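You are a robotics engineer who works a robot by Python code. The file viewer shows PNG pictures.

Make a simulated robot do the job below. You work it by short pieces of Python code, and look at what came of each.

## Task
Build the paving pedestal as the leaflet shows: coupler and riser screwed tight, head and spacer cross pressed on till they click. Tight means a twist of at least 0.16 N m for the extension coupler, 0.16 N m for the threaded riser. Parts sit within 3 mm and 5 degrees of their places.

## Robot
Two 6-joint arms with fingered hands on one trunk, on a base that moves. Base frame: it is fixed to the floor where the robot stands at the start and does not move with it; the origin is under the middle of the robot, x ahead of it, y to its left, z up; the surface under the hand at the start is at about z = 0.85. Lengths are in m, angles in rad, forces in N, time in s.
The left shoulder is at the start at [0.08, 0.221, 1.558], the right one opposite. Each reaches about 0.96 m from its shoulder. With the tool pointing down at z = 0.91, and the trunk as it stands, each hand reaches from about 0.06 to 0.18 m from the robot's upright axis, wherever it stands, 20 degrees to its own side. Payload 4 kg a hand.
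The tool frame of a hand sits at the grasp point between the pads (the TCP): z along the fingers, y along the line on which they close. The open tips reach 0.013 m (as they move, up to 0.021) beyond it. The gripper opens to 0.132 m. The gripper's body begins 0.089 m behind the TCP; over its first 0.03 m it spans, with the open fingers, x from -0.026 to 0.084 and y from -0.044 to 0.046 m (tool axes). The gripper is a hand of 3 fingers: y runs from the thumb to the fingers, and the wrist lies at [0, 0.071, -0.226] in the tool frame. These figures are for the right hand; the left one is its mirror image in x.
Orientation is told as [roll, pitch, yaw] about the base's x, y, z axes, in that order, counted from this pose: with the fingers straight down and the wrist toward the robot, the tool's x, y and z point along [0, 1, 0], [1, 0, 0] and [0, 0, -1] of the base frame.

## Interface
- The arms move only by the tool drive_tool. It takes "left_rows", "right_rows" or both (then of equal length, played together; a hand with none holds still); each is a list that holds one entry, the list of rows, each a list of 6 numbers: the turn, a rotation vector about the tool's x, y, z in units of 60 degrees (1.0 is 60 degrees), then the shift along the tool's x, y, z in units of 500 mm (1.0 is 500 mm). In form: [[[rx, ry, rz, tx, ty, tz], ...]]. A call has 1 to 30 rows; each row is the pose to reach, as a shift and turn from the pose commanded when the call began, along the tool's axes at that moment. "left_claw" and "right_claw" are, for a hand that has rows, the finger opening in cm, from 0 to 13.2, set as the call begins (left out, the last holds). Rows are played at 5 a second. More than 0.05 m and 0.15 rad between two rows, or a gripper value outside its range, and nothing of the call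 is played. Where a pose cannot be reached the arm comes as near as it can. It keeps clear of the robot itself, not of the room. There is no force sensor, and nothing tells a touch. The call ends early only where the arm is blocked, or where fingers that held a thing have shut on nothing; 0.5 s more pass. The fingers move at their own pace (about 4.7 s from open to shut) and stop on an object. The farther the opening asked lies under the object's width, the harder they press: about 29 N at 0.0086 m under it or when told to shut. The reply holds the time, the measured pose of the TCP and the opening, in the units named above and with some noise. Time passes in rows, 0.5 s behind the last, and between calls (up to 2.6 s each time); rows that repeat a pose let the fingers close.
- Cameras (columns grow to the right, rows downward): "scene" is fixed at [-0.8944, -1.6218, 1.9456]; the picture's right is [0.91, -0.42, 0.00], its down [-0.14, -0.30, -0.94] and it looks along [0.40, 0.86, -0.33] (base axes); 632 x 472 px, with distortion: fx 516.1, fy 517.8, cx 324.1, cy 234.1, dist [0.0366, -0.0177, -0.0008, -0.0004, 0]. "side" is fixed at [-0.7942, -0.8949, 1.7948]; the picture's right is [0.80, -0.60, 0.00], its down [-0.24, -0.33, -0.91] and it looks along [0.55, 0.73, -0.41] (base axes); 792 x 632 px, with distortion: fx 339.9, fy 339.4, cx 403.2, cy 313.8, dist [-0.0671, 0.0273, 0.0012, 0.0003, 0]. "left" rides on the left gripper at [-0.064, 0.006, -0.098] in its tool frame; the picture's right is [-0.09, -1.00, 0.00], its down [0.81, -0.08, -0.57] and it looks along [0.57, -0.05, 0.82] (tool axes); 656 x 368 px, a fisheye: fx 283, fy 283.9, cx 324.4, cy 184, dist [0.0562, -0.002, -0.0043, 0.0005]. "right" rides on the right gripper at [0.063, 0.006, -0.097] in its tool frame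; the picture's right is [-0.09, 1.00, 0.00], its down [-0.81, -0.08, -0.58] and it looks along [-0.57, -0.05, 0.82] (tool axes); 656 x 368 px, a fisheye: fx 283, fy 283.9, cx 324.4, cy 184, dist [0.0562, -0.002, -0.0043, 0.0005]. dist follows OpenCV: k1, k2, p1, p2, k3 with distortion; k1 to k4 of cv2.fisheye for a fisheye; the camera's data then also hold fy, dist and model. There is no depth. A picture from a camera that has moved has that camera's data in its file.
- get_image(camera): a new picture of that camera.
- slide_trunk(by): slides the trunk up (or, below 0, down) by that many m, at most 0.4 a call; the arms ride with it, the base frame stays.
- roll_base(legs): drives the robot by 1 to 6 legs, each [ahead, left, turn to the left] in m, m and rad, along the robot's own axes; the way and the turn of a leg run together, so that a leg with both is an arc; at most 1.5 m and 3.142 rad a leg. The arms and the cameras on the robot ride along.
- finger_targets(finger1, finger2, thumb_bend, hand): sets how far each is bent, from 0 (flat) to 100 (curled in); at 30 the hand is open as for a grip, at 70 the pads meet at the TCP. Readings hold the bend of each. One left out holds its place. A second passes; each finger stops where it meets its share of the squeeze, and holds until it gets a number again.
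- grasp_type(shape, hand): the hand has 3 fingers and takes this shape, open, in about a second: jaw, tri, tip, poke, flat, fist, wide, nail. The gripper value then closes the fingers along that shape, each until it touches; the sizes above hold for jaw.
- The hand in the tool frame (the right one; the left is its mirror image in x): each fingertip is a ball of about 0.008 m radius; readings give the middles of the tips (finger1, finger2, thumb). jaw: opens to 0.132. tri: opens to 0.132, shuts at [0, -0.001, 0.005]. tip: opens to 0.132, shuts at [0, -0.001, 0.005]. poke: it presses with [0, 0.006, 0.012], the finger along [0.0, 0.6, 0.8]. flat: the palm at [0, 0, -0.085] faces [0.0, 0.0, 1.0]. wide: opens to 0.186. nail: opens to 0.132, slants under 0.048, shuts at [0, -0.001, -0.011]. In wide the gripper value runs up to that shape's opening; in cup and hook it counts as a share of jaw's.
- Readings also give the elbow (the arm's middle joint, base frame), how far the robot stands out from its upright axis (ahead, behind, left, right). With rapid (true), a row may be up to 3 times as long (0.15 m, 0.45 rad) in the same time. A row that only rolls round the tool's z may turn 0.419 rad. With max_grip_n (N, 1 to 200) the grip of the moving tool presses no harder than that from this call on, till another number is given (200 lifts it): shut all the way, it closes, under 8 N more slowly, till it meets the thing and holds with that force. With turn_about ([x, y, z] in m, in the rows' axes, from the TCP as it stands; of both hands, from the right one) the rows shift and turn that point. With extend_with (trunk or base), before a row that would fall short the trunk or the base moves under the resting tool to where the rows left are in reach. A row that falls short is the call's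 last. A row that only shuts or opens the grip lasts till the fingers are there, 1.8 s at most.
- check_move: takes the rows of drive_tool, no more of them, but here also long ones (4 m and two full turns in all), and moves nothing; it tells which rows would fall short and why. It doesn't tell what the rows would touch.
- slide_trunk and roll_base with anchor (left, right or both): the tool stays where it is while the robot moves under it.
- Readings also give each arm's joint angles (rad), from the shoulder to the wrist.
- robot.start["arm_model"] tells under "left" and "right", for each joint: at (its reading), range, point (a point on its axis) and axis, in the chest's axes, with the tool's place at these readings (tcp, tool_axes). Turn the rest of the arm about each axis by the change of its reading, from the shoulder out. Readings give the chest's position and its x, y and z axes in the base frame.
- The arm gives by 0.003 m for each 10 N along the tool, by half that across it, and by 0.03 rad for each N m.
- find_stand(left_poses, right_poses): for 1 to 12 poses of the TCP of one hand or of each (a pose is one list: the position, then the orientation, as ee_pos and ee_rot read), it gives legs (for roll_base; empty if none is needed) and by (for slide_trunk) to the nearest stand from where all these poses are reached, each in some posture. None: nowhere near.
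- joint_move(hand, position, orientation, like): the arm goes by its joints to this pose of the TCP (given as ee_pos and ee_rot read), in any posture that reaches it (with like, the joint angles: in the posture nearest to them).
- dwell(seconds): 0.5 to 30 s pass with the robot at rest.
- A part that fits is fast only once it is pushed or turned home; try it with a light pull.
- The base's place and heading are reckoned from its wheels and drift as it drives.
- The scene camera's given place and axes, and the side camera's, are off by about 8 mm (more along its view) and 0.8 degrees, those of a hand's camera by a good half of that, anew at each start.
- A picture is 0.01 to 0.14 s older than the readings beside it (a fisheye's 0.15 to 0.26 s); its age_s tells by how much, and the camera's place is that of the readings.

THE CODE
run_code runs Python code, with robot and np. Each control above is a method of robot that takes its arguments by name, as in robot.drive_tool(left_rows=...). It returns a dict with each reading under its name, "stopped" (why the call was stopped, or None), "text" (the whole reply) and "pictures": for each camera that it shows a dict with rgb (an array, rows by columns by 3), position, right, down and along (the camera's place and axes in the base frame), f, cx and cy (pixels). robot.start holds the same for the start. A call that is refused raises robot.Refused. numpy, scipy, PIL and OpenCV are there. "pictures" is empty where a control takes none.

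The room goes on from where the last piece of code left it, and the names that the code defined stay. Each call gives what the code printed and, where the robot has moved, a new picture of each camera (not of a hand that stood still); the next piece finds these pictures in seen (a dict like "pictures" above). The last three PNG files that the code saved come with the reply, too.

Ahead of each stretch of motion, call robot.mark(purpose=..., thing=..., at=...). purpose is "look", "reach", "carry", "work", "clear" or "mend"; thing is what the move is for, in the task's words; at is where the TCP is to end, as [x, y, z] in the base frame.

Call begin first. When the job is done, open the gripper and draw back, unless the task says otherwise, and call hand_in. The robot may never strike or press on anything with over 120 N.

Request:
begin()

```text
The code runs in /workdir/runs/start0.
t: 0.0
left_ee_pos: [0.569, 0.3992, 0.9449]
left_ee_rot: [-0.002, 0.001, 0.001]
left_opening: 0.132
left_shape: jaw
left_bend: [30.0, 30.0, 30.0]
left_fingertips: [[-0.0122, 0.0737, 0.005], [0.0122, 0.0748, 0.0053], [0.0002, -0.0749, 0.0038]]
left_joint angles: [0.311, 0.656, 0.0, 0.682, -0.216, -2.002, -0.333]
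left_elbow: [0.327, 0.2998, 1.2849]
right_ee_pos: [0.6, -0.2201, 0.9434]
right_ee_rot: [-0.001, 0.003, -0.002]
right_opening: 0.1318
right_shape: jaw
right_bend: [30.0, 30.0, 30.0]
right_fingertips: [[0.0122, 0.0733, 0.0048], [-0.0125, 0.0742, 0.0048], [-0.0004, -0.0753, 0.0048]]
right_joint angles: [0.0, 0.681, 0.0, 0.637, 0.0, -2.012, 0.0]
right_elbow: [0.344, -0.2208, 1.2881]
trunk travel left (down, up): [-0.811, 0.029]
robot x, y, heading: [0.0014, -0.0021, -0.002]
stands out: [0.726, 0.29, 0.449, 0.292]
chest position: [0.005, 0.0009, 1.5622]
chest axes: [[1.0, 0.0, -0.0035], [0.0, 1.0, -0.0005], [0.0035, 0.0005, 1.0]]
at 0 s; pictures: scene, right, left, side
```

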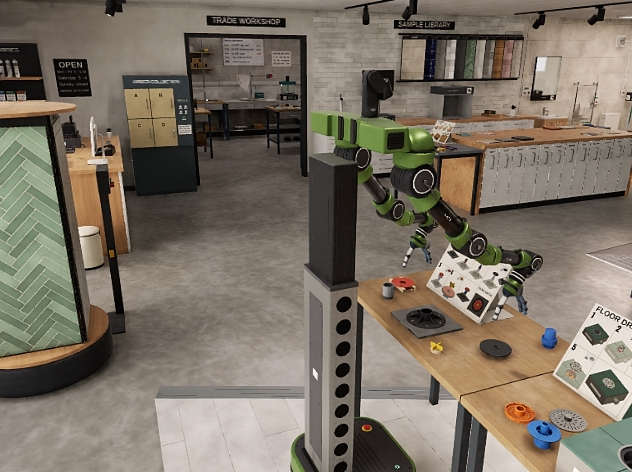

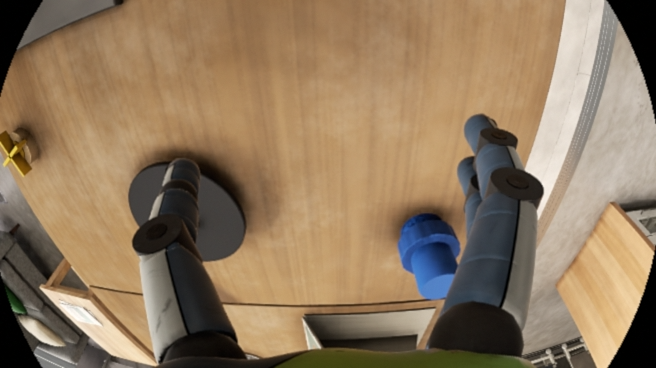

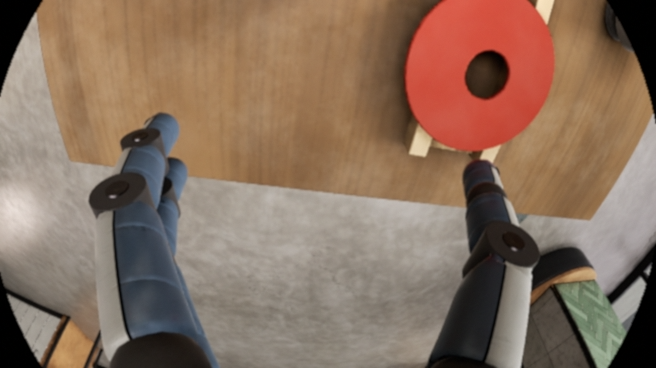

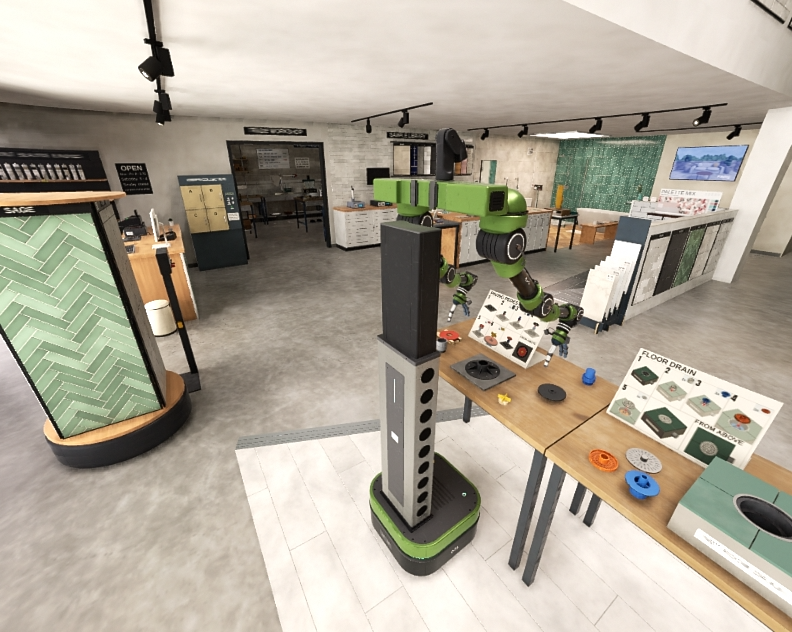

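```python
from PIL import Image
import cv2
print(robot.start.keys())
P=robot.start['pictures']
for k,v in P.items():
    print(k,{a:(b if a!='rgb' else b.shape) for a,b in v.items()})
print(robot.start['arm_model'])
def crop(img,box,s,name):
    im=Image.fromarray(img).crop(box)
    im=im.resize((int(im.width*s),int(im.height*s)),Image.BICUBIC); im.save(name)
crop(P['scene']['rgb'],(370,230,580,380),6,'a.png')
crop(P['side']['rgb'],(425,275,615,425),6,'b.png')
```

```text
dict_keys(['stopped', 'text', 't', 'left_ee_pos', 'left_ee_rot', 'left_opening', 'left_shape', 'left_bend', 'left_fingertips', 'left_joint angles', 'left_elbow', 'right_ee_pos', 'right_ee_rot', 'right_opening', 'right_shape', 'right_bend', 'right_fingertips', 'right_joint angles', 'right_elbow', 'trunk travel left (down, up)', 'robot x, y, heading', 'stands out', 'chest position', 'chest axes', 'pictures', 'arm_model'])
scene {'position': array([-0.8944, -1.6218,  1.9456]), 'right': array([ 0.9076, -0.4198,  0.    ]), 'down': array([-0.1387, -0.2999, -0.9438]), 'along': array([ 0.3962,  0.8566, -0.3305]), 'f': 516.1, 'cx': 324.1, 'cy': 234.1, 'fy': 517.8, 'dist': array([ 0.0366, -0.0177, -0.0008, -0.0004,  0.    ]), 'model': 'radial', 'age_s': 0.077, 'rgb': (472, 632, 3)}
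right {'position': array([ 0.6065, -0.1578,  1.0419]), 'right': array([ 9.956e-01, -9.340e-02, -1.000e-04]), 'down': array([-0.0763, -0.8145,  0.5751]), 'along': array([-0.0538, -0.5727, -0.818 ]), 'f': 283.0, 'cx': 324.4, 'cy': 184.0, 'fy': 283.9, 'dist': array([ 0.0562, -0.002 , -0.0043,  0.0005]), 'model': 'fisheye', 'age_s': 0.175, 'rgb': (368, 656, 3)}
left {'position': array([0.5741, 0.3357, 1.0422]), 'right': array([-0.9957, -0.0923,  0.0022]), 'down': array([-0.0743,  0.8146,  0.5752]), 'along': array([-0.055 ,  0.5727, -0.8179]), 'f': 283.0, 'cx': 324.4, 'cy': 184.0, 'fy': 283.9, 'dist': array([ 0.0562, -0.002 , -0.0043,  0.0005]), 'model': 'fisheye', 'age_s': 0.224, 'rgb': (368, 656, 3)}
side {'position': array([-0.7942, -0.8949,  1.7948]), 'right': array([ 0.8021, -0.5972,  0.    ]), 'down': array([-0.2425, -0.3258, -0.9138]), 'along': array([ 0.5457,  0.733 , -0.4062]), 'f': 339.9, 'cx': 403.2, 'cy': 313.8, 'fy': 339.4, 'dist': array([-0.0671,  0.0273,  0.0012,  0.0003,  0.    ]), 'model': 'radial', 'age_s': 0.047, 'rgb': (632, 792, 3)}
{'left': {'at': [0.30997, 0.65659, 0.0, 0.68207, -0.21712, -2.00119, -0.33283], 'range': [[-1.8675, 1.8675], [-1.15192, 2.16421], [0.0, 0.0], [0.03491, 2.56563], [-2.86234, 2.86234], [-2.00713, 2.00713], [-3.00197, 3.00197]], 'point': [[0.0742, 0.22, 0.1001], [0.0746, 0.2201, -0.0035], [0.1403, 0.2411, -0.0924], [0.3221, 0.2992, -0.2765], [0.4155, 0.329, -0.3382], [0.6312, 0.3981, -0.391], [0.5865, 0.3982, -0.4449]], 'axis': [[-0.0035, -0.0005, 1.0], [0.305, -0.9523, 0.0006], [0.0, 0.0, 0.0], [0.305, -0.9523, 0.0006], [-0.9276, -0.297, 0.2268], [0.2514, -0.945, -0.2092], [0.6383, -0.0006, 0.7698]], 'slides': [False, False, False, False, False, False, False], 'tcp': [0.5618, 0.3983, -0.617], 'tool_axes': [[0.0, 1.0, 0.0008], [1.0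, -0.0001, 0.0059], [0.0059, 0.0008, -1.0]]}, 'right': {'at': [0.0, 0.68015, 0.0, 0.63635, 0.0, -2.01236, 0.0], 'range': [[-1.8675, 1.8675], [-1.15192, 2.16421], [0.0, 0.0], [0.03491, 2.56563], [-2.86234, 2.86234], [-2.00713, 2.00713], [-3.00197, 3.00197]], 'point': [[0.0742, -0.2216, 0.0999], [0.0746, -0.2216, -0.0037], [0.1456, -0.2216, -0.0909], [0.3409, -0.2215, -0.2704], [0.4375, -0.2214, -0.3344], [0.6628, -0.2214, -0.3921], [0.6181, -0.2214, -0.446]], 'axis': [[0.0035, 0.0005, -1.0], [0.0, -1.0, -0.0005], [0.0, 0.0, 0.0], [0.0, -1.0, -0.0005], [0.9687, 0.0001, -0.2482], [0.0, -1.0, -0.0005], [-0.6384, 0.0004, -0.7697]], 'slides': [False, False, False, False, False, False, False], 'tcp': [0.5934, -0.2213, -0.6181], 'tool_axes': [[0.0, 1.0, 0.0005], [1.0, 0.0, 0.0058], [0.0058, 0.0005, -1.0]]}}
at 0 s; pictures: a.png, b.png
```

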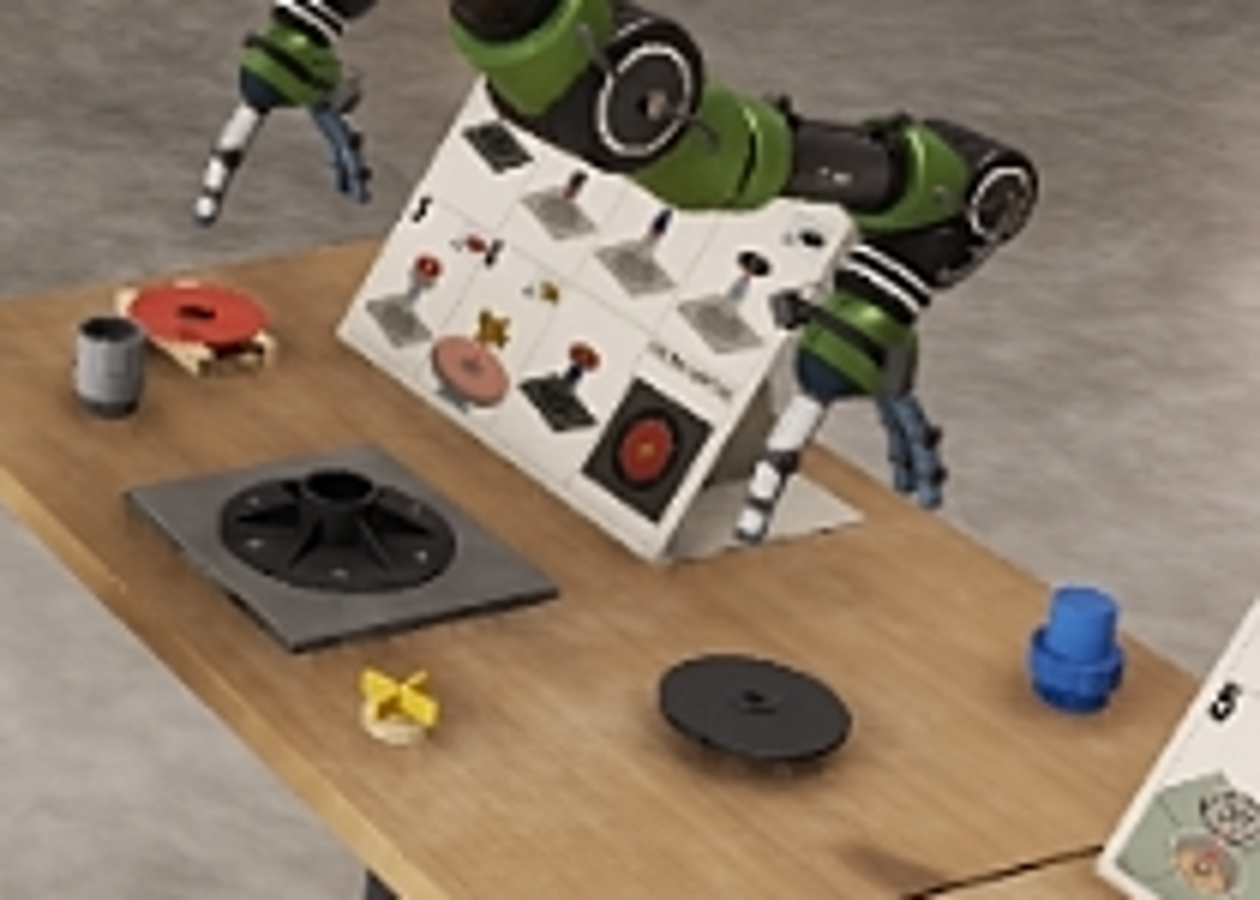

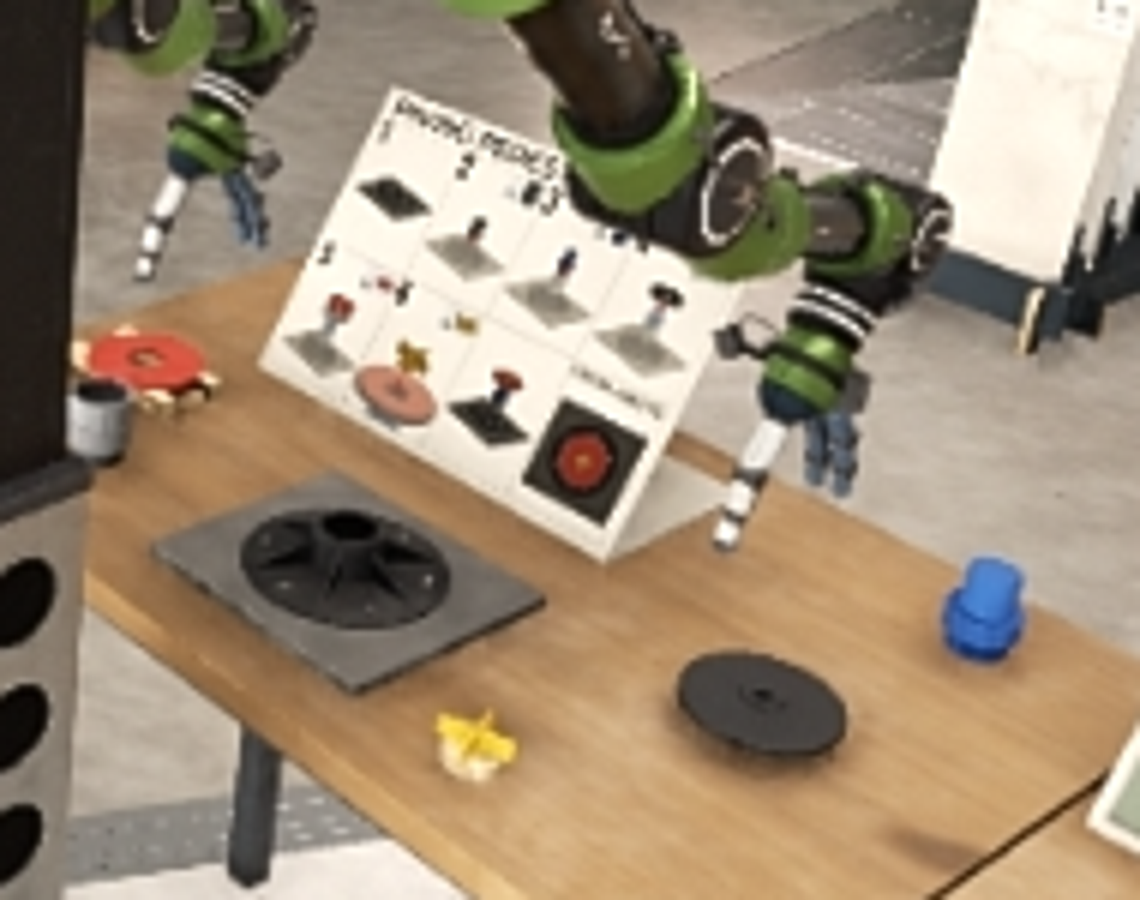

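```python
from scipy.spatial.transform import Rotation as Rot
from scipy.optimize import least_squares
def Kmat(c): return np.array([[c['f'],0,c['cx']],[0,c['fy'],c['cy']],[0,0,1.]])
def Rc(c):
    R=np.array([c['right'],c['down'],c['along']],float)
    u,s,vt=np.linalg.svd(R); return u@vt
def ray(c,uv):
    uv=np.array(uv,float).reshape(-1,1,2)
    if c['model']=='fisheye':
        x=(uv[:,0,0]-c['cx'])/c['f']; y=(uv[:,0,1]-c['cy'])/c['fy']
        td=np.hypot(x,y); t=td.copy(); k=c['dist']
        for _ in range(20):
            f=t*(1+k[0]*t**2+k[1]*t**4+k[2]*t**6+k[3]*t**8)-td
            df=1+3*k[0]*t**2+5*k[1]*t**4+7*k[2]*t**6+9*k[3]*t**8
            t-=f/df
        s=np.sin(t)/np.maximum(td,1e-9)
        d=np.c_[x*s,y*s,np.cos(t)]
    else:
        n=cv2.undistortPoints(uv,Kmat(c),np.array(c['dist'])).reshape(-1,2)
        d=np.c_[n,np.ones(len(n))]
    d=d@Rc(c); return d/np.linalg.norm(d,axis=1,keepdims=True)
def proj(c,X):
    X=np.array(X,float).reshape(-1,3); p=(X-c['position'])@Rc(c).T
    if c['model']=='fisheye':
        r=np.hypot(p[:,0],p[:,1]); t=np.arctan2(r,p[:,2]); k=c['dist']
        td=t*(1+k[0]*t**2+k[1]*t**4+k[2]*t**6+k[3]*t**8)
        return np.c_[c['cx']+c['f']*td*p[:,0]/np.maximum(r,1e-9),c['cy']+c['fy']*td*p[:,1]/np.maximum(r,1e-9)]
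    return cv2.projectPoints(p,np.zeros(3),np.zeros(3),Kmat(c),np.array(c['dist']))[0].reshape(-1,2)
def onz(c,uv,z):
    d=ray(c,uv); t=(z-c['position'][2])/d[:,2]; return c['position']+d*t[:,None]
def tri(obs):
    A=np.zeros((3,3));b=np.zeros(3)
    for c,uv in obs:
        d=ray(c,uv)[0];M=np.eye(3)-np.outer(d,d);A+=M;b+=M@c['position']
    X=np.linalg.solve(A,b)
    return X,[np.round(proj(c,X)[0]-uv,1) for c,uv in obs]
np.set_printoptions(precision=4,suppress=True)
r=robot.get_image(camera='scene'); print(r.keys(), r.get('t'))
def avg(cam,n=6):
    ims=[]
    for i in range(n):
        c=robot.get_image(camera=cam)['pictures'][cam]; ims.append(c['rgb'].astype(float))
    c=dict(c); c['rgb']=np.clip(np.mean(ims,0)+.5,0,255).astype(np.uint8); return c
sc=P['scene'];sd=P['side']
def A(p): return (370+p[0]/6-.5,230+p[1]/6-.5)
def B(p): return (425+p[0]/6-.5,275+p[1]/6-.5)
for n,a,b in [('base top',(340,486),(348,524)),('coupler top',(110,330),(98,392)),('red',(198,313),(146,358)),('cross',(400,690),(475,733)),('head',(755,700),(762,697)),('riser',(1085,600),(996,572)),('plate L',(125,492),(153,546)),('plate near',(295,645),(355,686)),('plate R',(558,592),(546,598)),('plate far',(370,440),(336,471)),('leaf BL',(337,335),(260,362)),('leaf BR',(657,563),(603,562))]:
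    print(n,*tri([(sc,A(a)),(sd,B(b))]))
print(r['text'])
```

```text
dict_keys(['stopped', 'text', 'taken', 'pictures']) None
base top [ 0.3391 -0.0058  0.9142] [array([ 0.9, -2. ]), array([-0.7,  1.8])]
coupler top [0.3085 0.2578 0.9306] [array([ 0.8, -1.8]), array([-0.6,  1.6])]
red [0.4405 0.3322 0.8909] [array([ 0.8, -2. ]), array([-0.6,  1.8])]
cross [ 0.2354 -0.2186  0.8896] [array([ 0.9, -1.6]), array([-0.7,  1.5])]
head [ 0.4358 -0.3204  0.8891] [array([ 0.9, -1.8]), array([-0.6,  1.6])]
riser [ 0.6492 -0.3768  0.9406] [array([ 0.7, -1.9]), array([-0.5,  1.6])]
plate L [0.2288 0.1018 0.8815] [array([ 1. , -1.8]), array([-0.8,  1.7])]
plate near [ 0.2286 -0.1153  0.8704] [array([ 1.1, -1.9]), array([-0.8,  1.8])]
plate R [ 0.4328 -0.1344  0.8738] [array([ 1. , -2.2]), array([-0.7,  2. ])]
plate far [0.4337 0.0869 0.887 ] [array([ 0.8, -1.7]), array([-0.5,  1.6])]
leaf BL [0.5417 0.2787 0.8756] [array([ 0.9, -2.3]), array([-0.6,  2. ])]
leaf BR [ 0.5301 -0.1215  0.8651] [array([ 0.7, -1.6]), array([-0.5,  1.4])]
taken
at 0 s; pictures: none, as the robot has not moved
```

```python
L0=avg('left');R0=avg('right');sc0=avg('scene',10);sd0=avg('side',10)
crop(R0['rgb'],(0,0,656,368),2.2,'a.png')
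crop(L0['rgb'],(0,0,656,368),2.2,'b.png')
crop(sc0['rgb'],(420,240,520,330),12,'c.png')
```

```text
at 0 s; pictures: a.png, b.png, c.png
```

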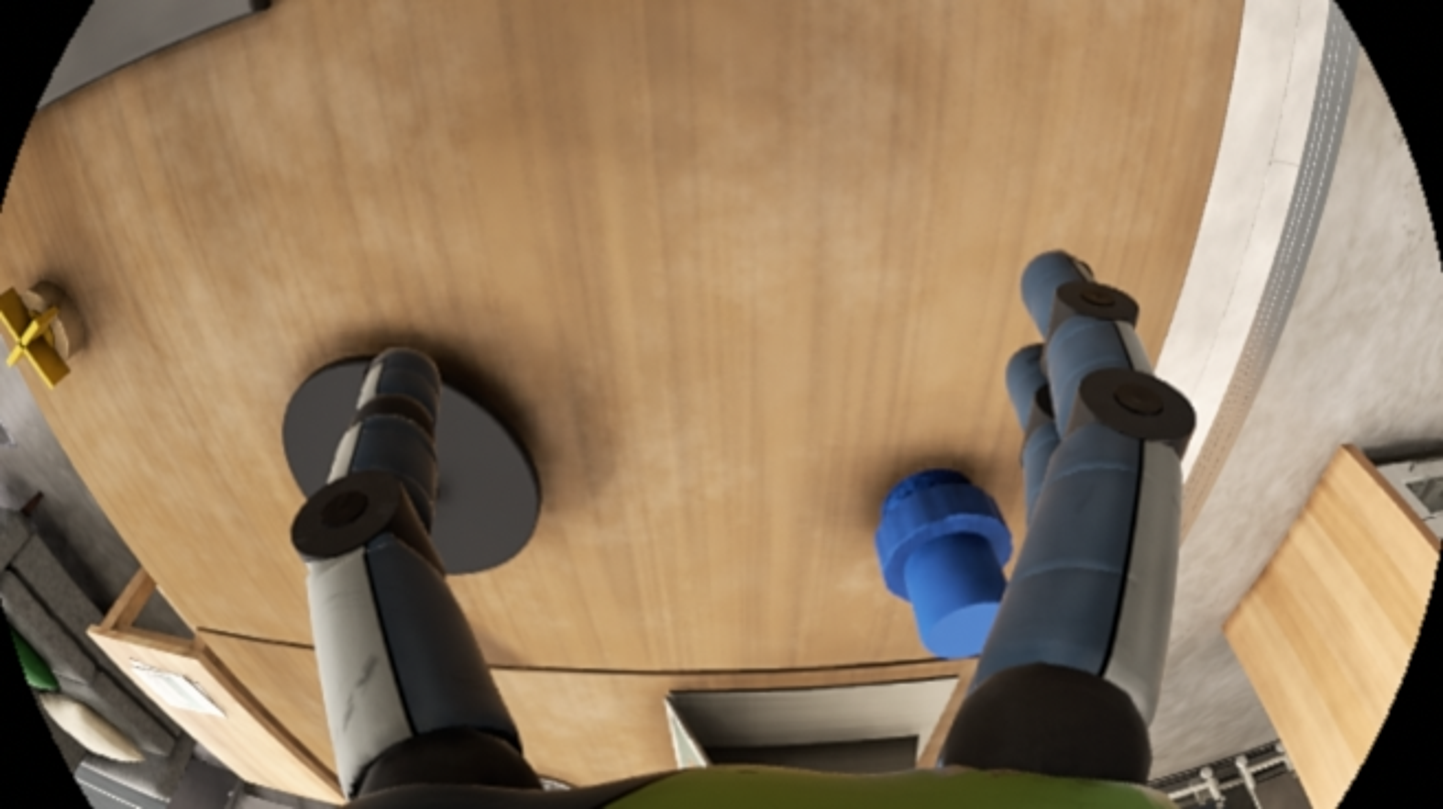

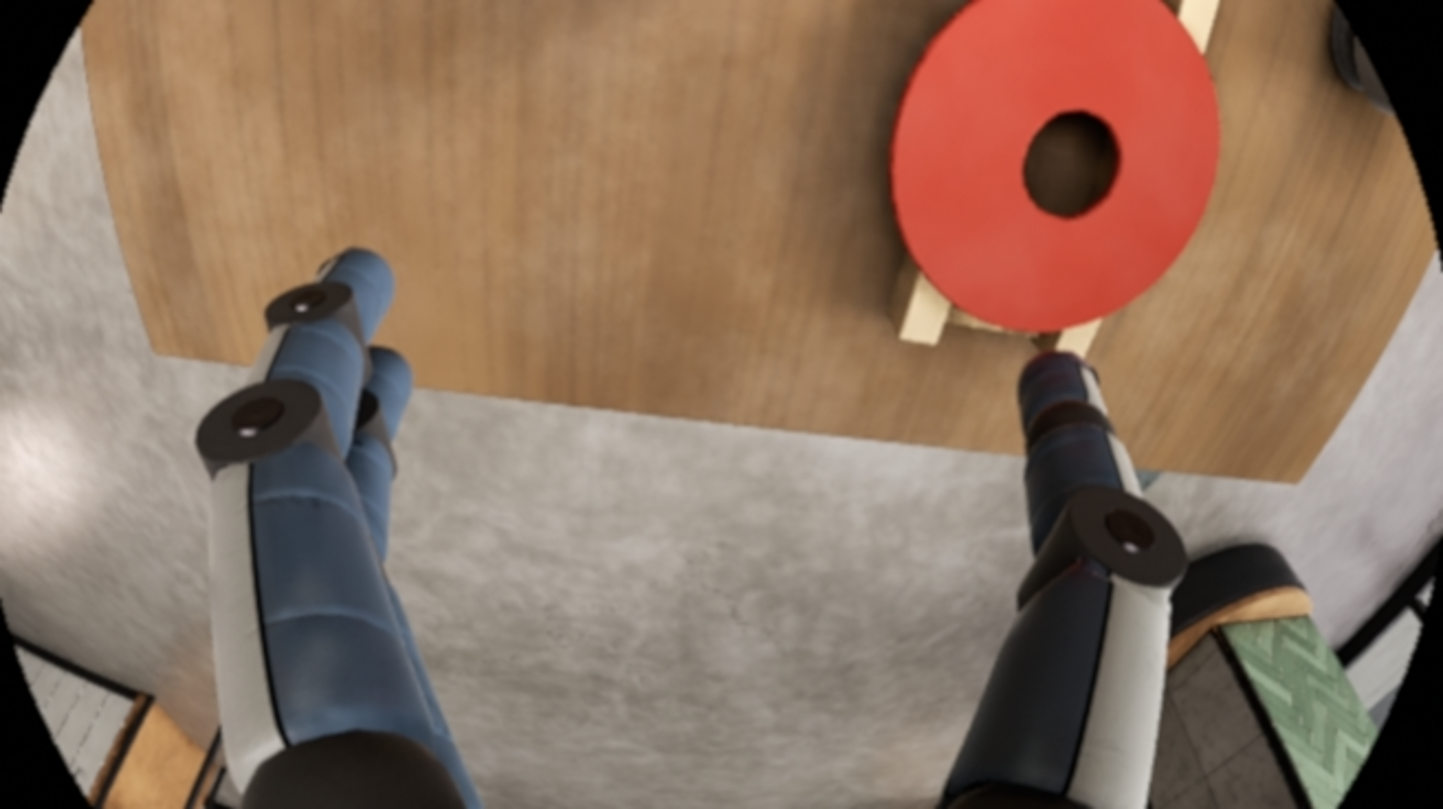

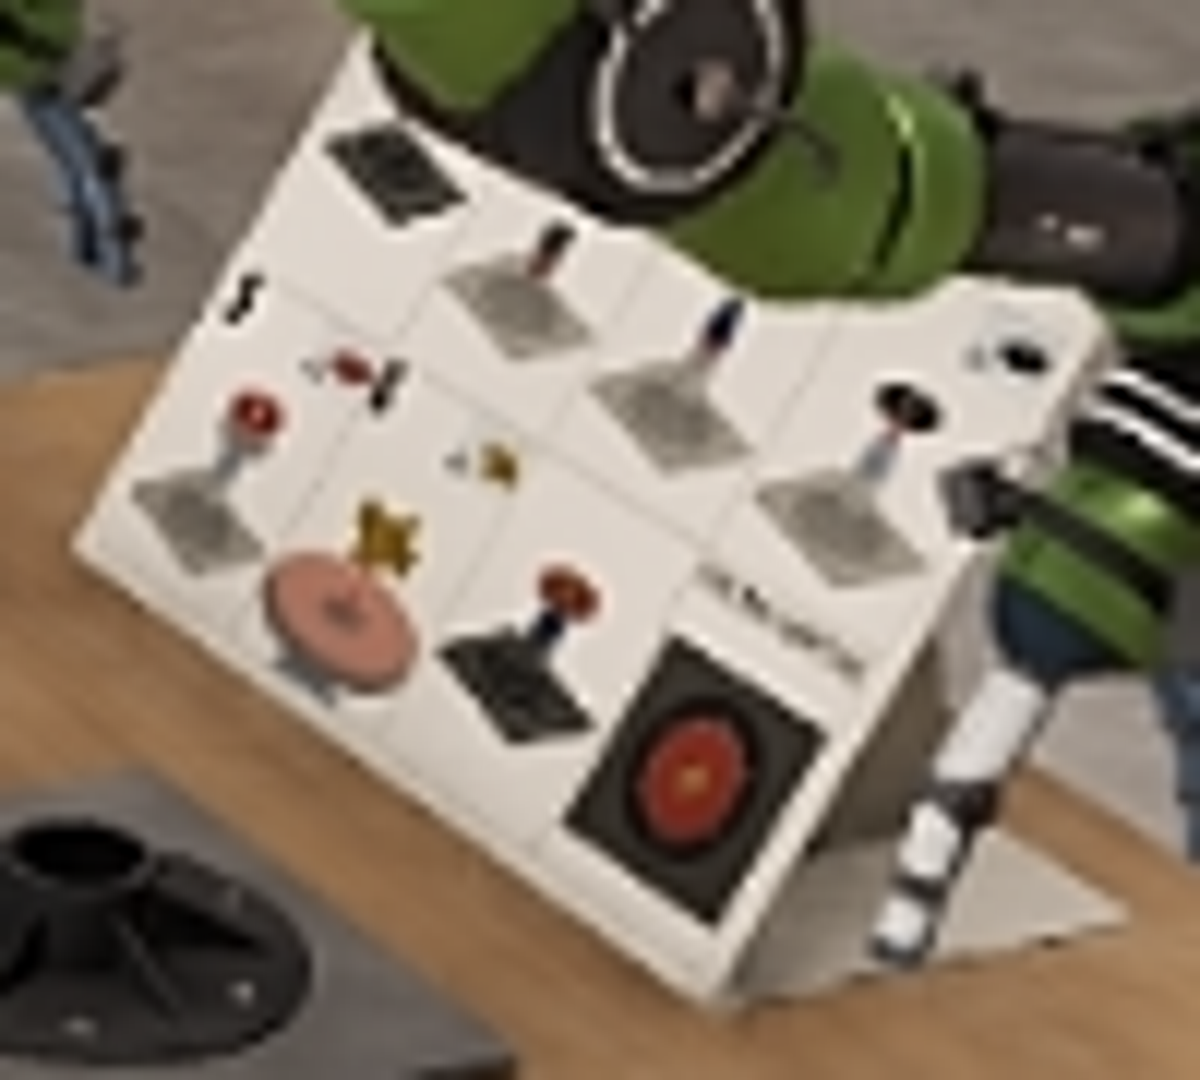

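```python
AM=robot.start['arm_model']
R0m=np.array([[0,1,0],[1,0,0],[0,0,-1.]]).T
def rpy2R(rpy): return Rot.from_euler('xyz',rpy).as_matrix()@R0m
def R2rpy(R): return Rot.from_matrix(R@R0m.T).as_euler('xyz')
def rod(a,t):
    K=np.array([[0,-a[2],a[1]],[a[2],0,-a[0]],[-a[1],a[0],0]]);return np.eye(3)+np.sin(t)*K+(1-np.cos(t))*K@K
MD={}
for h in AM:
    m=AM[h];ax=np.array(m['axis']);n=np.linalg.norm(ax,axis=1);n[2]=1
    u,s,vt=np.linalg.svd(np.array(m['tool_axes']).T)
    MD[h]=dict(ax=ax/n[:,None],pt=np.array(m['point']),at=np.array(m['at']),rg=np.array(m['range']),tcp=np.array(m['tcp']),R=u@vt)
IDX=[0,1,3,4,5,6]
def fk(h,q,jac=False):
    m=MD[h];R=np.eye(3);t=np.zeros(3);axs=[];pts=[]
    for i in IDX:
        axs.append(R@m['ax'][i]);pts.append(R@m['pt'][i]+t)
        Ri=rod(m['ax'][i],q[i]-m['at'][i]);t=t+R@(m['pt'][i]-Ri@m['pt'][i]);R=R@Ri
    p=R@m['tcp']+t;Rt=R@m['R']
    if jac:
        J=np.array([np.r_[np.cross(a,p-o),a] for a,o in zip(axs,pts)]).T
        return p,Rt,J,np.array(pts)
    return p,Rt
def ik(h,p,R,q0,chest,it=60,lim=True):
    cp,cR=chest;p=cR.T@(np.array(p)-cp);R=cR.T@R;q=np.array(q0,float);rg=MD[h]['rg']
    for _ in range(it):
        pp,RR,J,_p=fk(h,q,True)
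        e=np.r_[p-pp,Rot.from_matrix(R@RR.T).as_rotvec()*.3];J=J.copy();J[3:]*=.3
        if np.linalg.norm(e)<1e-5:break
        dq=J.T@np.linalg.solve(J@J.T+1e-5*np.eye(6),e);dq*=min(1,.3/np.abs(dq).max())
        q[IDX]+=dq
        if lim:q=np.clip(q,rg[:,0],rg[:,1])
    return q,np.linalg.norm(e)
S=robot.start
def chest_of(r):
    u,s,vt=np.linalg.svd(np.array(r['chest axes']).T);return (np.array(r['chest position']),u@vt)
CH=chest_of(S)
for h in ['left','right']:
    p,R=fk(h,S[h+'_joint angles']);print(CH[1]@p+CH[0],R2rpy(CH[1]@R),S[h+'_ee_pos'])
def sweep(h,p,chest,tilt=None,step=15):
    out={}
    q00,e=ik(h,p,rpy2R([0,0,0]),MD[h]['at'],chest,lim=False)
    for sg in(1,-1):
        q=q00
        for a in range(0,271,5):
            q,e=ik(h,p,rpy2R([0,0,np.radians(sg*a)]),q,chest,lim=False)
            if a%step==0: out[sg*a]=(q.copy(),e)
    return dict(sorted(out.items()))
def marg(h,q):
    rg=MD[h]['rg'];return np.min(np.minimum(q-rg[:,0],rg[:,1]-q)[IDX])
for a,(q,e) in sweep('left',[0.34,0,0.96],CH).items(): print(a,q.round(2),round(e,4),round(marg('left',q),2))
```

```text
[0.564  0.3989 0.9427] [-0.0013 -0.0013  0.0013] [0.569, 0.3992, 0.9449]
[ 0.5971 -0.2207  0.9427] [-0.     -0.0042  0.    ] [0.6, -0.2201, 0.9434]
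-270 [-0.52 -0.22  0.    1.9   0.61 -1.34 -4.23] 0.0 -1.22
-255 [-0.56 -0.26  0.    1.94  0.49 -1.18 -3.96] 0.0 -0.96
-240 [-0.62 -0.28  0.    1.96  0.31 -1.05 -3.64] 0.0 -0.64
-225 [-0.68 -0.3   0.    1.97  0.08 -0.98 -3.27] 0.0 -0.26
-210 [-0.75 -0.29  0.    1.97 -0.17 -0.99 -2.87] 0.0 0.13
-195 [-0.81 -0.27  0.    1.95 -0.39 -1.09 -2.51] 0.0 0.49
-180 [-0.86 -0.24  0.    1.92 -0.54 -1.23 -2.22] 0.0 0.64
-165 [-0.89 -0.2   0.    1.89 -0.64 -1.4  -1.97] 0.0 0.6
-150 [-0.91 -0.15  0.    1.84 -0.69 -1.58 -1.75] 0.0 0.43
-135 [-0.91 -0.1   0.    1.8  -0.7  -1.74 -1.55] 0.0 0.26
-120 [-0.9  -0.06  0.    1.75 -0.69 -1.9  -1.36] 0.0 0.1
-105 [-0.87 -0.01  0.    1.7  -0.63 -2.05 -1.15] 0.0 -0.04
-90 [-0.84  0.02  0.    1.66 -0.54 -2.17 -0.93] 0.0 -0.16
-75 [-0.8   0.05  0.    1.63 -0.42 -2.27 -0.68] 0.0 -0.26
-60 [-0.76  0.07  0.    1.61 -0.25 -2.34 -0.4 ] 0.0 -0.33
-45 [-0.72  0.08  0.    1.6  -0.06 -2.37 -0.1 ] 0.0 -0.36
-30 [-0.67  0.08  0.    1.6   0.14 -2.36  0.21] 0.0 -0.36
-15 [-0.63  0.07  0.    1.61  0.32 -2.32  0.51] 0.0 -0.31
0 [-0.59  0.04  0.    1.64  0.47 -2.24  0.78] 0.0 -0.23
15 [-0.55  0.01  0.    1.68  0.58 -2.13  1.02] 0.0 -0.12
30 [-0.52 -0.03  0.    1.72  0.66 -1.99  1.23] 0.0 0.01
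45 [-0.5  -0.07  0.    1.77  0.7  -1.85  1.43] 0.0 0.16
60 [-0.49 -0.12  0.    1.82  0.7  -1.68  1.63] 0.0 0.32
75 [-0.5  -0.17  0.    1.86  0.68 -1.51  1.83] 0.0 0.5
90 [-0.52 -0.22  0.    1.9   0.61 -1.34  2.06] 0.0 0.66
105 [-0.56 -0.26  0.    1.94  0.49 -1.18  2.32] 0.0 0.63
120 [-0.62 -0.28  0.    1.96  0.31 -1.05  2.64] 0.0 0.36
135 [-0.68 -0.3   0.    1.97  0.08 -0.98  3.02] 0.0 -0.02
150 [-0.75 -0.29  0.    1.97 -0.17 -0.99  3.41] 0.0 -0.41
165 [-0.81 -0.27  0.    1.95 -0.39 -1.09  3.77] 0.0 -0.77
180 [-0.86 -0.24  0.    1.92 -0.54 -1.23  4.07] 0.0 -1.07
195 [-0.89 -0.2   0.    1.89 -0.64 -1.4   4.32] 0.0 -1.31
210 [-0.91 -0.15  0.    1.84 -0.69 -1.58  4.53] 0.0 -1.53
225 [-0.91 -0.1   0.    1.8  -0.7  -1.74  4.73] 0.0 -1.73
240 [-0.9  -0.06  0.    1.75 -0.69 -1.9   4.93] 0.0 -1.92
255 [-0.87 -0.01  0.    1.7  -0.63 -2.05  5.13] 0.0 -2.13
270 [-0.84  0.02  0.    1.66 -0.54 -2.17  5.35] 0.0 -2.35
at 0 s; pictures: none, as the robot has not moved
```

```python
def ranges(h,p,chest,mm=0.03):
    o=sweep(h,p,chest,step=5);ok=[a for a,(q,e) in o.items() if e<1e-3 and marg(h,q)>mm]
    segs=[];
    for a in ok:
        if segs and a-segs[-1][1]==5:segs[-1][1]=a
        else:segs.append([a,a])
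    return segs
for up in [0,0.025]:
  for z in [0.93,0.96,1.0,1.03]:
    print('up',up,'z',z)
    for back in [0,0.1,0.15,0.2,0.225,0.25,0.275,0.3]:
        ch=(CH[0]+[-back,0,up],CH[1])
        print('   ',back,ranges('left',[0.34,0,z],ch))
```

```text
up 0 z 0.93
    0 [[-210, -105], [25, 130]]
    0.1 [[-205, -90], [30, 140]]
    0.15 [[-200, -80], [25, 145]]
    0.2 [[-195, -35], [-15, 145]]
    0.225 [[-195, -50], [0, 5]]
    0.25 [[-80, -80], [35, 150]]
    0.275 [[-195, -100], [55, 150]]
    0.3 [[-120, -120], [75, 150]]
up 0 z 0.96
    0 [[-210, -115], [35, 130]]
    0.1 [[-200, -100], [35, 140]]
    0.15 [[-200, -90], [35, 140]]
    0.2 [[-195, -75], [25, 145]]
    0.225 [[-195, -60], [10, 145]]
    0.25 [[-195, -55], [10, 145]]
    0.275 [[-195, -85], [40, 150]]
    0.3 [[60, 150]]
up 0 z 1.0
    0 [[-210, -125], [45, 130]]
    0.1 [[-200, -110], [45, 140]]
    0.15 [[-200, -100], [45, 140]]
    0.2 [[-195, -95], [40, 145]]
    0.225 [[-195, -85], [35, 145]]
    0.25 [[-195, -75], [30, 145]]
    0.275 [[-55, -55], [10, 150]]
    0.3 [[-190, -85], [40, 150]]
up 0 z 1.03
    0 [[-210, -130], [50, 130]]
    0.1 [[-200, -115], [55, 140]]
    0.15 [[-200, -110], [55, 140]]
    0.2 [[-195, -100], [50, 145]]
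    0.225 [[-195, -95], [45, 145]]
    0.25 [[-195, -90], [40, 145]]
    0.275 [[-190, -75], [30, 145]]
    0.3 [[25, 25]]
up 0.025 z 0.93
    0 [[-210, -100], [20, 130]]
    0.1 [[-205, -80], [20, 140]]
    0.15 [[-200, -65], [5, 145]]
    0.2 [[-40, 145]]
    0.225 [[-195, -75], [30, 145]]
    0.25 [[50, 50]]
    0.275 [[-195, -115], [70, 150]]
    0.3 [[-195, -135], [90, 150]]
up 0.025 z 0.96
    0 [[-210, -110], [30, 130]]
    0.1 [[-205, -95], [30, 140]]
    0.15 [[-200, -80], [25, 145]]
    0.2 [[-195, -55], [5, 145]]
    0.225 [[-195, -40], [-10, 145]]
    0.25 [[30, 150]]
    0.275 [[-195, -100], [55, 150]]
    0.3 [[-195, -115]]
up 0.025 z 1.0
    0 [[-210, -120], [40, 130]]
    0.1 [[-200, -105], [40, 140]]
    0.15 [[-200, -95], [40, 140]]
    0.2 [[-195, -85], [35, 145]]
    0.225 [[-195, -75], [25, 145]]
    0.25 [[-40, 145]]
    0.275 [[-75, -75], [30, 30]]
    0.3 [[-95, -95]]
up 0.025 z 1.03
    0 [[-210, -125], [45, 130]]
    0.1 [[-200, -110], [50, 140]]
    0.15 [[-200, -105], [45, 140]]
    0.2 [[-195, -95], [45, 145]]
    0.225 [[-195, -90], [40, 145]]
    0.25 [[-195, -80], [30, 145]]
    0.275 [[-50, -50], [5, 5]]
    0.3 [[-80, -80], [40, 150]]
at 0 s; pictures: none, as the robot has not moved
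```

```python
def tipsW(r,h): 
    R=rpy2R(r[h+'_ee_rot']);return np.array(r[h+'_ee_pos'])+np.array(r[h+'_fingertips'])@R.T
def ball(c,X,r,n=40):
    d=X-c['position'];D=np.linalg.norm(d);d/=D;a=np.cross(d,[0.3,0.5,0.1]);a/=np.linalg.norm(a);b=np.cross(d,a)
    t=np.linspace(0,2*np.pi,n);rr=r*D/np.sqrt(D*D-r*r)
    return X+rr*(np.outer(np.cos(t),a)+np.outer(np.sin(t),b))
def circ(X,r,n=90,R=np.eye(3)):
    t=np.linspace(0,2*np.pi,n);return np.array(X)+r*np.c_[np.cos(t),np.sin(t),0*t]@R.T
def show(c,box,s,name,curves=(),pts=(),gamma=1.0,dots=True):
    img=(255*(c['rgb']/255.)**gamma).astype(np.uint8)
    im=Image.fromarray(img).crop(box);im=np.array(im.resize((int(im.width*s),int(im.height*s)),Image.BICUBIC))
    cols=[(0,255,0),(255,0,255),(0,255,255),(255,255,0),(255,128,0)]
    for i,cu in enumerate(curves):
        uv=(proj(c,cu)+.5-box[:2])*s-.5
        for u in uv:
            if np.all(np.abs(u)<5000): cv2.circle(im,tuple(np.round(u).astype(int).tolist()),1,cols[i%5],-1)
    for p in pts:
        u=(np.array(p)+.5-box[:2])*s-.5;cv2.circle(im,tuple(np.round(u).astype(int).tolist()),2,(255,0,0),-1)
    if name: Image.fromarray(im).save(name)
    return im
a=show(R0,(100,80,560,220),3,None,[ball(R0,t,.008) for t in tipsW(S,'right')])
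b=show(L0,(100,80,560,220),3,None,[ball(L0,t,.008) for t in tipsW(S,'left')])
Image.fromarray(np.vstack([a,b])).save('a.png')
T=np.vstack([tipsW(S,'right'),tipsW(S,'left')])
show(sc0,(375,235,565,365),8,'b.png',[ball(sc0,t,.008,16) for t in T])
show(sd0,(425,285,605,415),8,'c.png',[ball(sd0,t,.008,16) for t in T]);
print(R0['position'],P['right']['position'],L0['position'],P['left']['position'])
```

```text
[ 0.6065 -0.1578  1.0419] [ 0.6065 -0.1578  1.0419] [0.5741 0.3357 1.0422] [0.5741 0.3357 1.0422]
at 0 s; pictures: a.png, b.png, c.png
```

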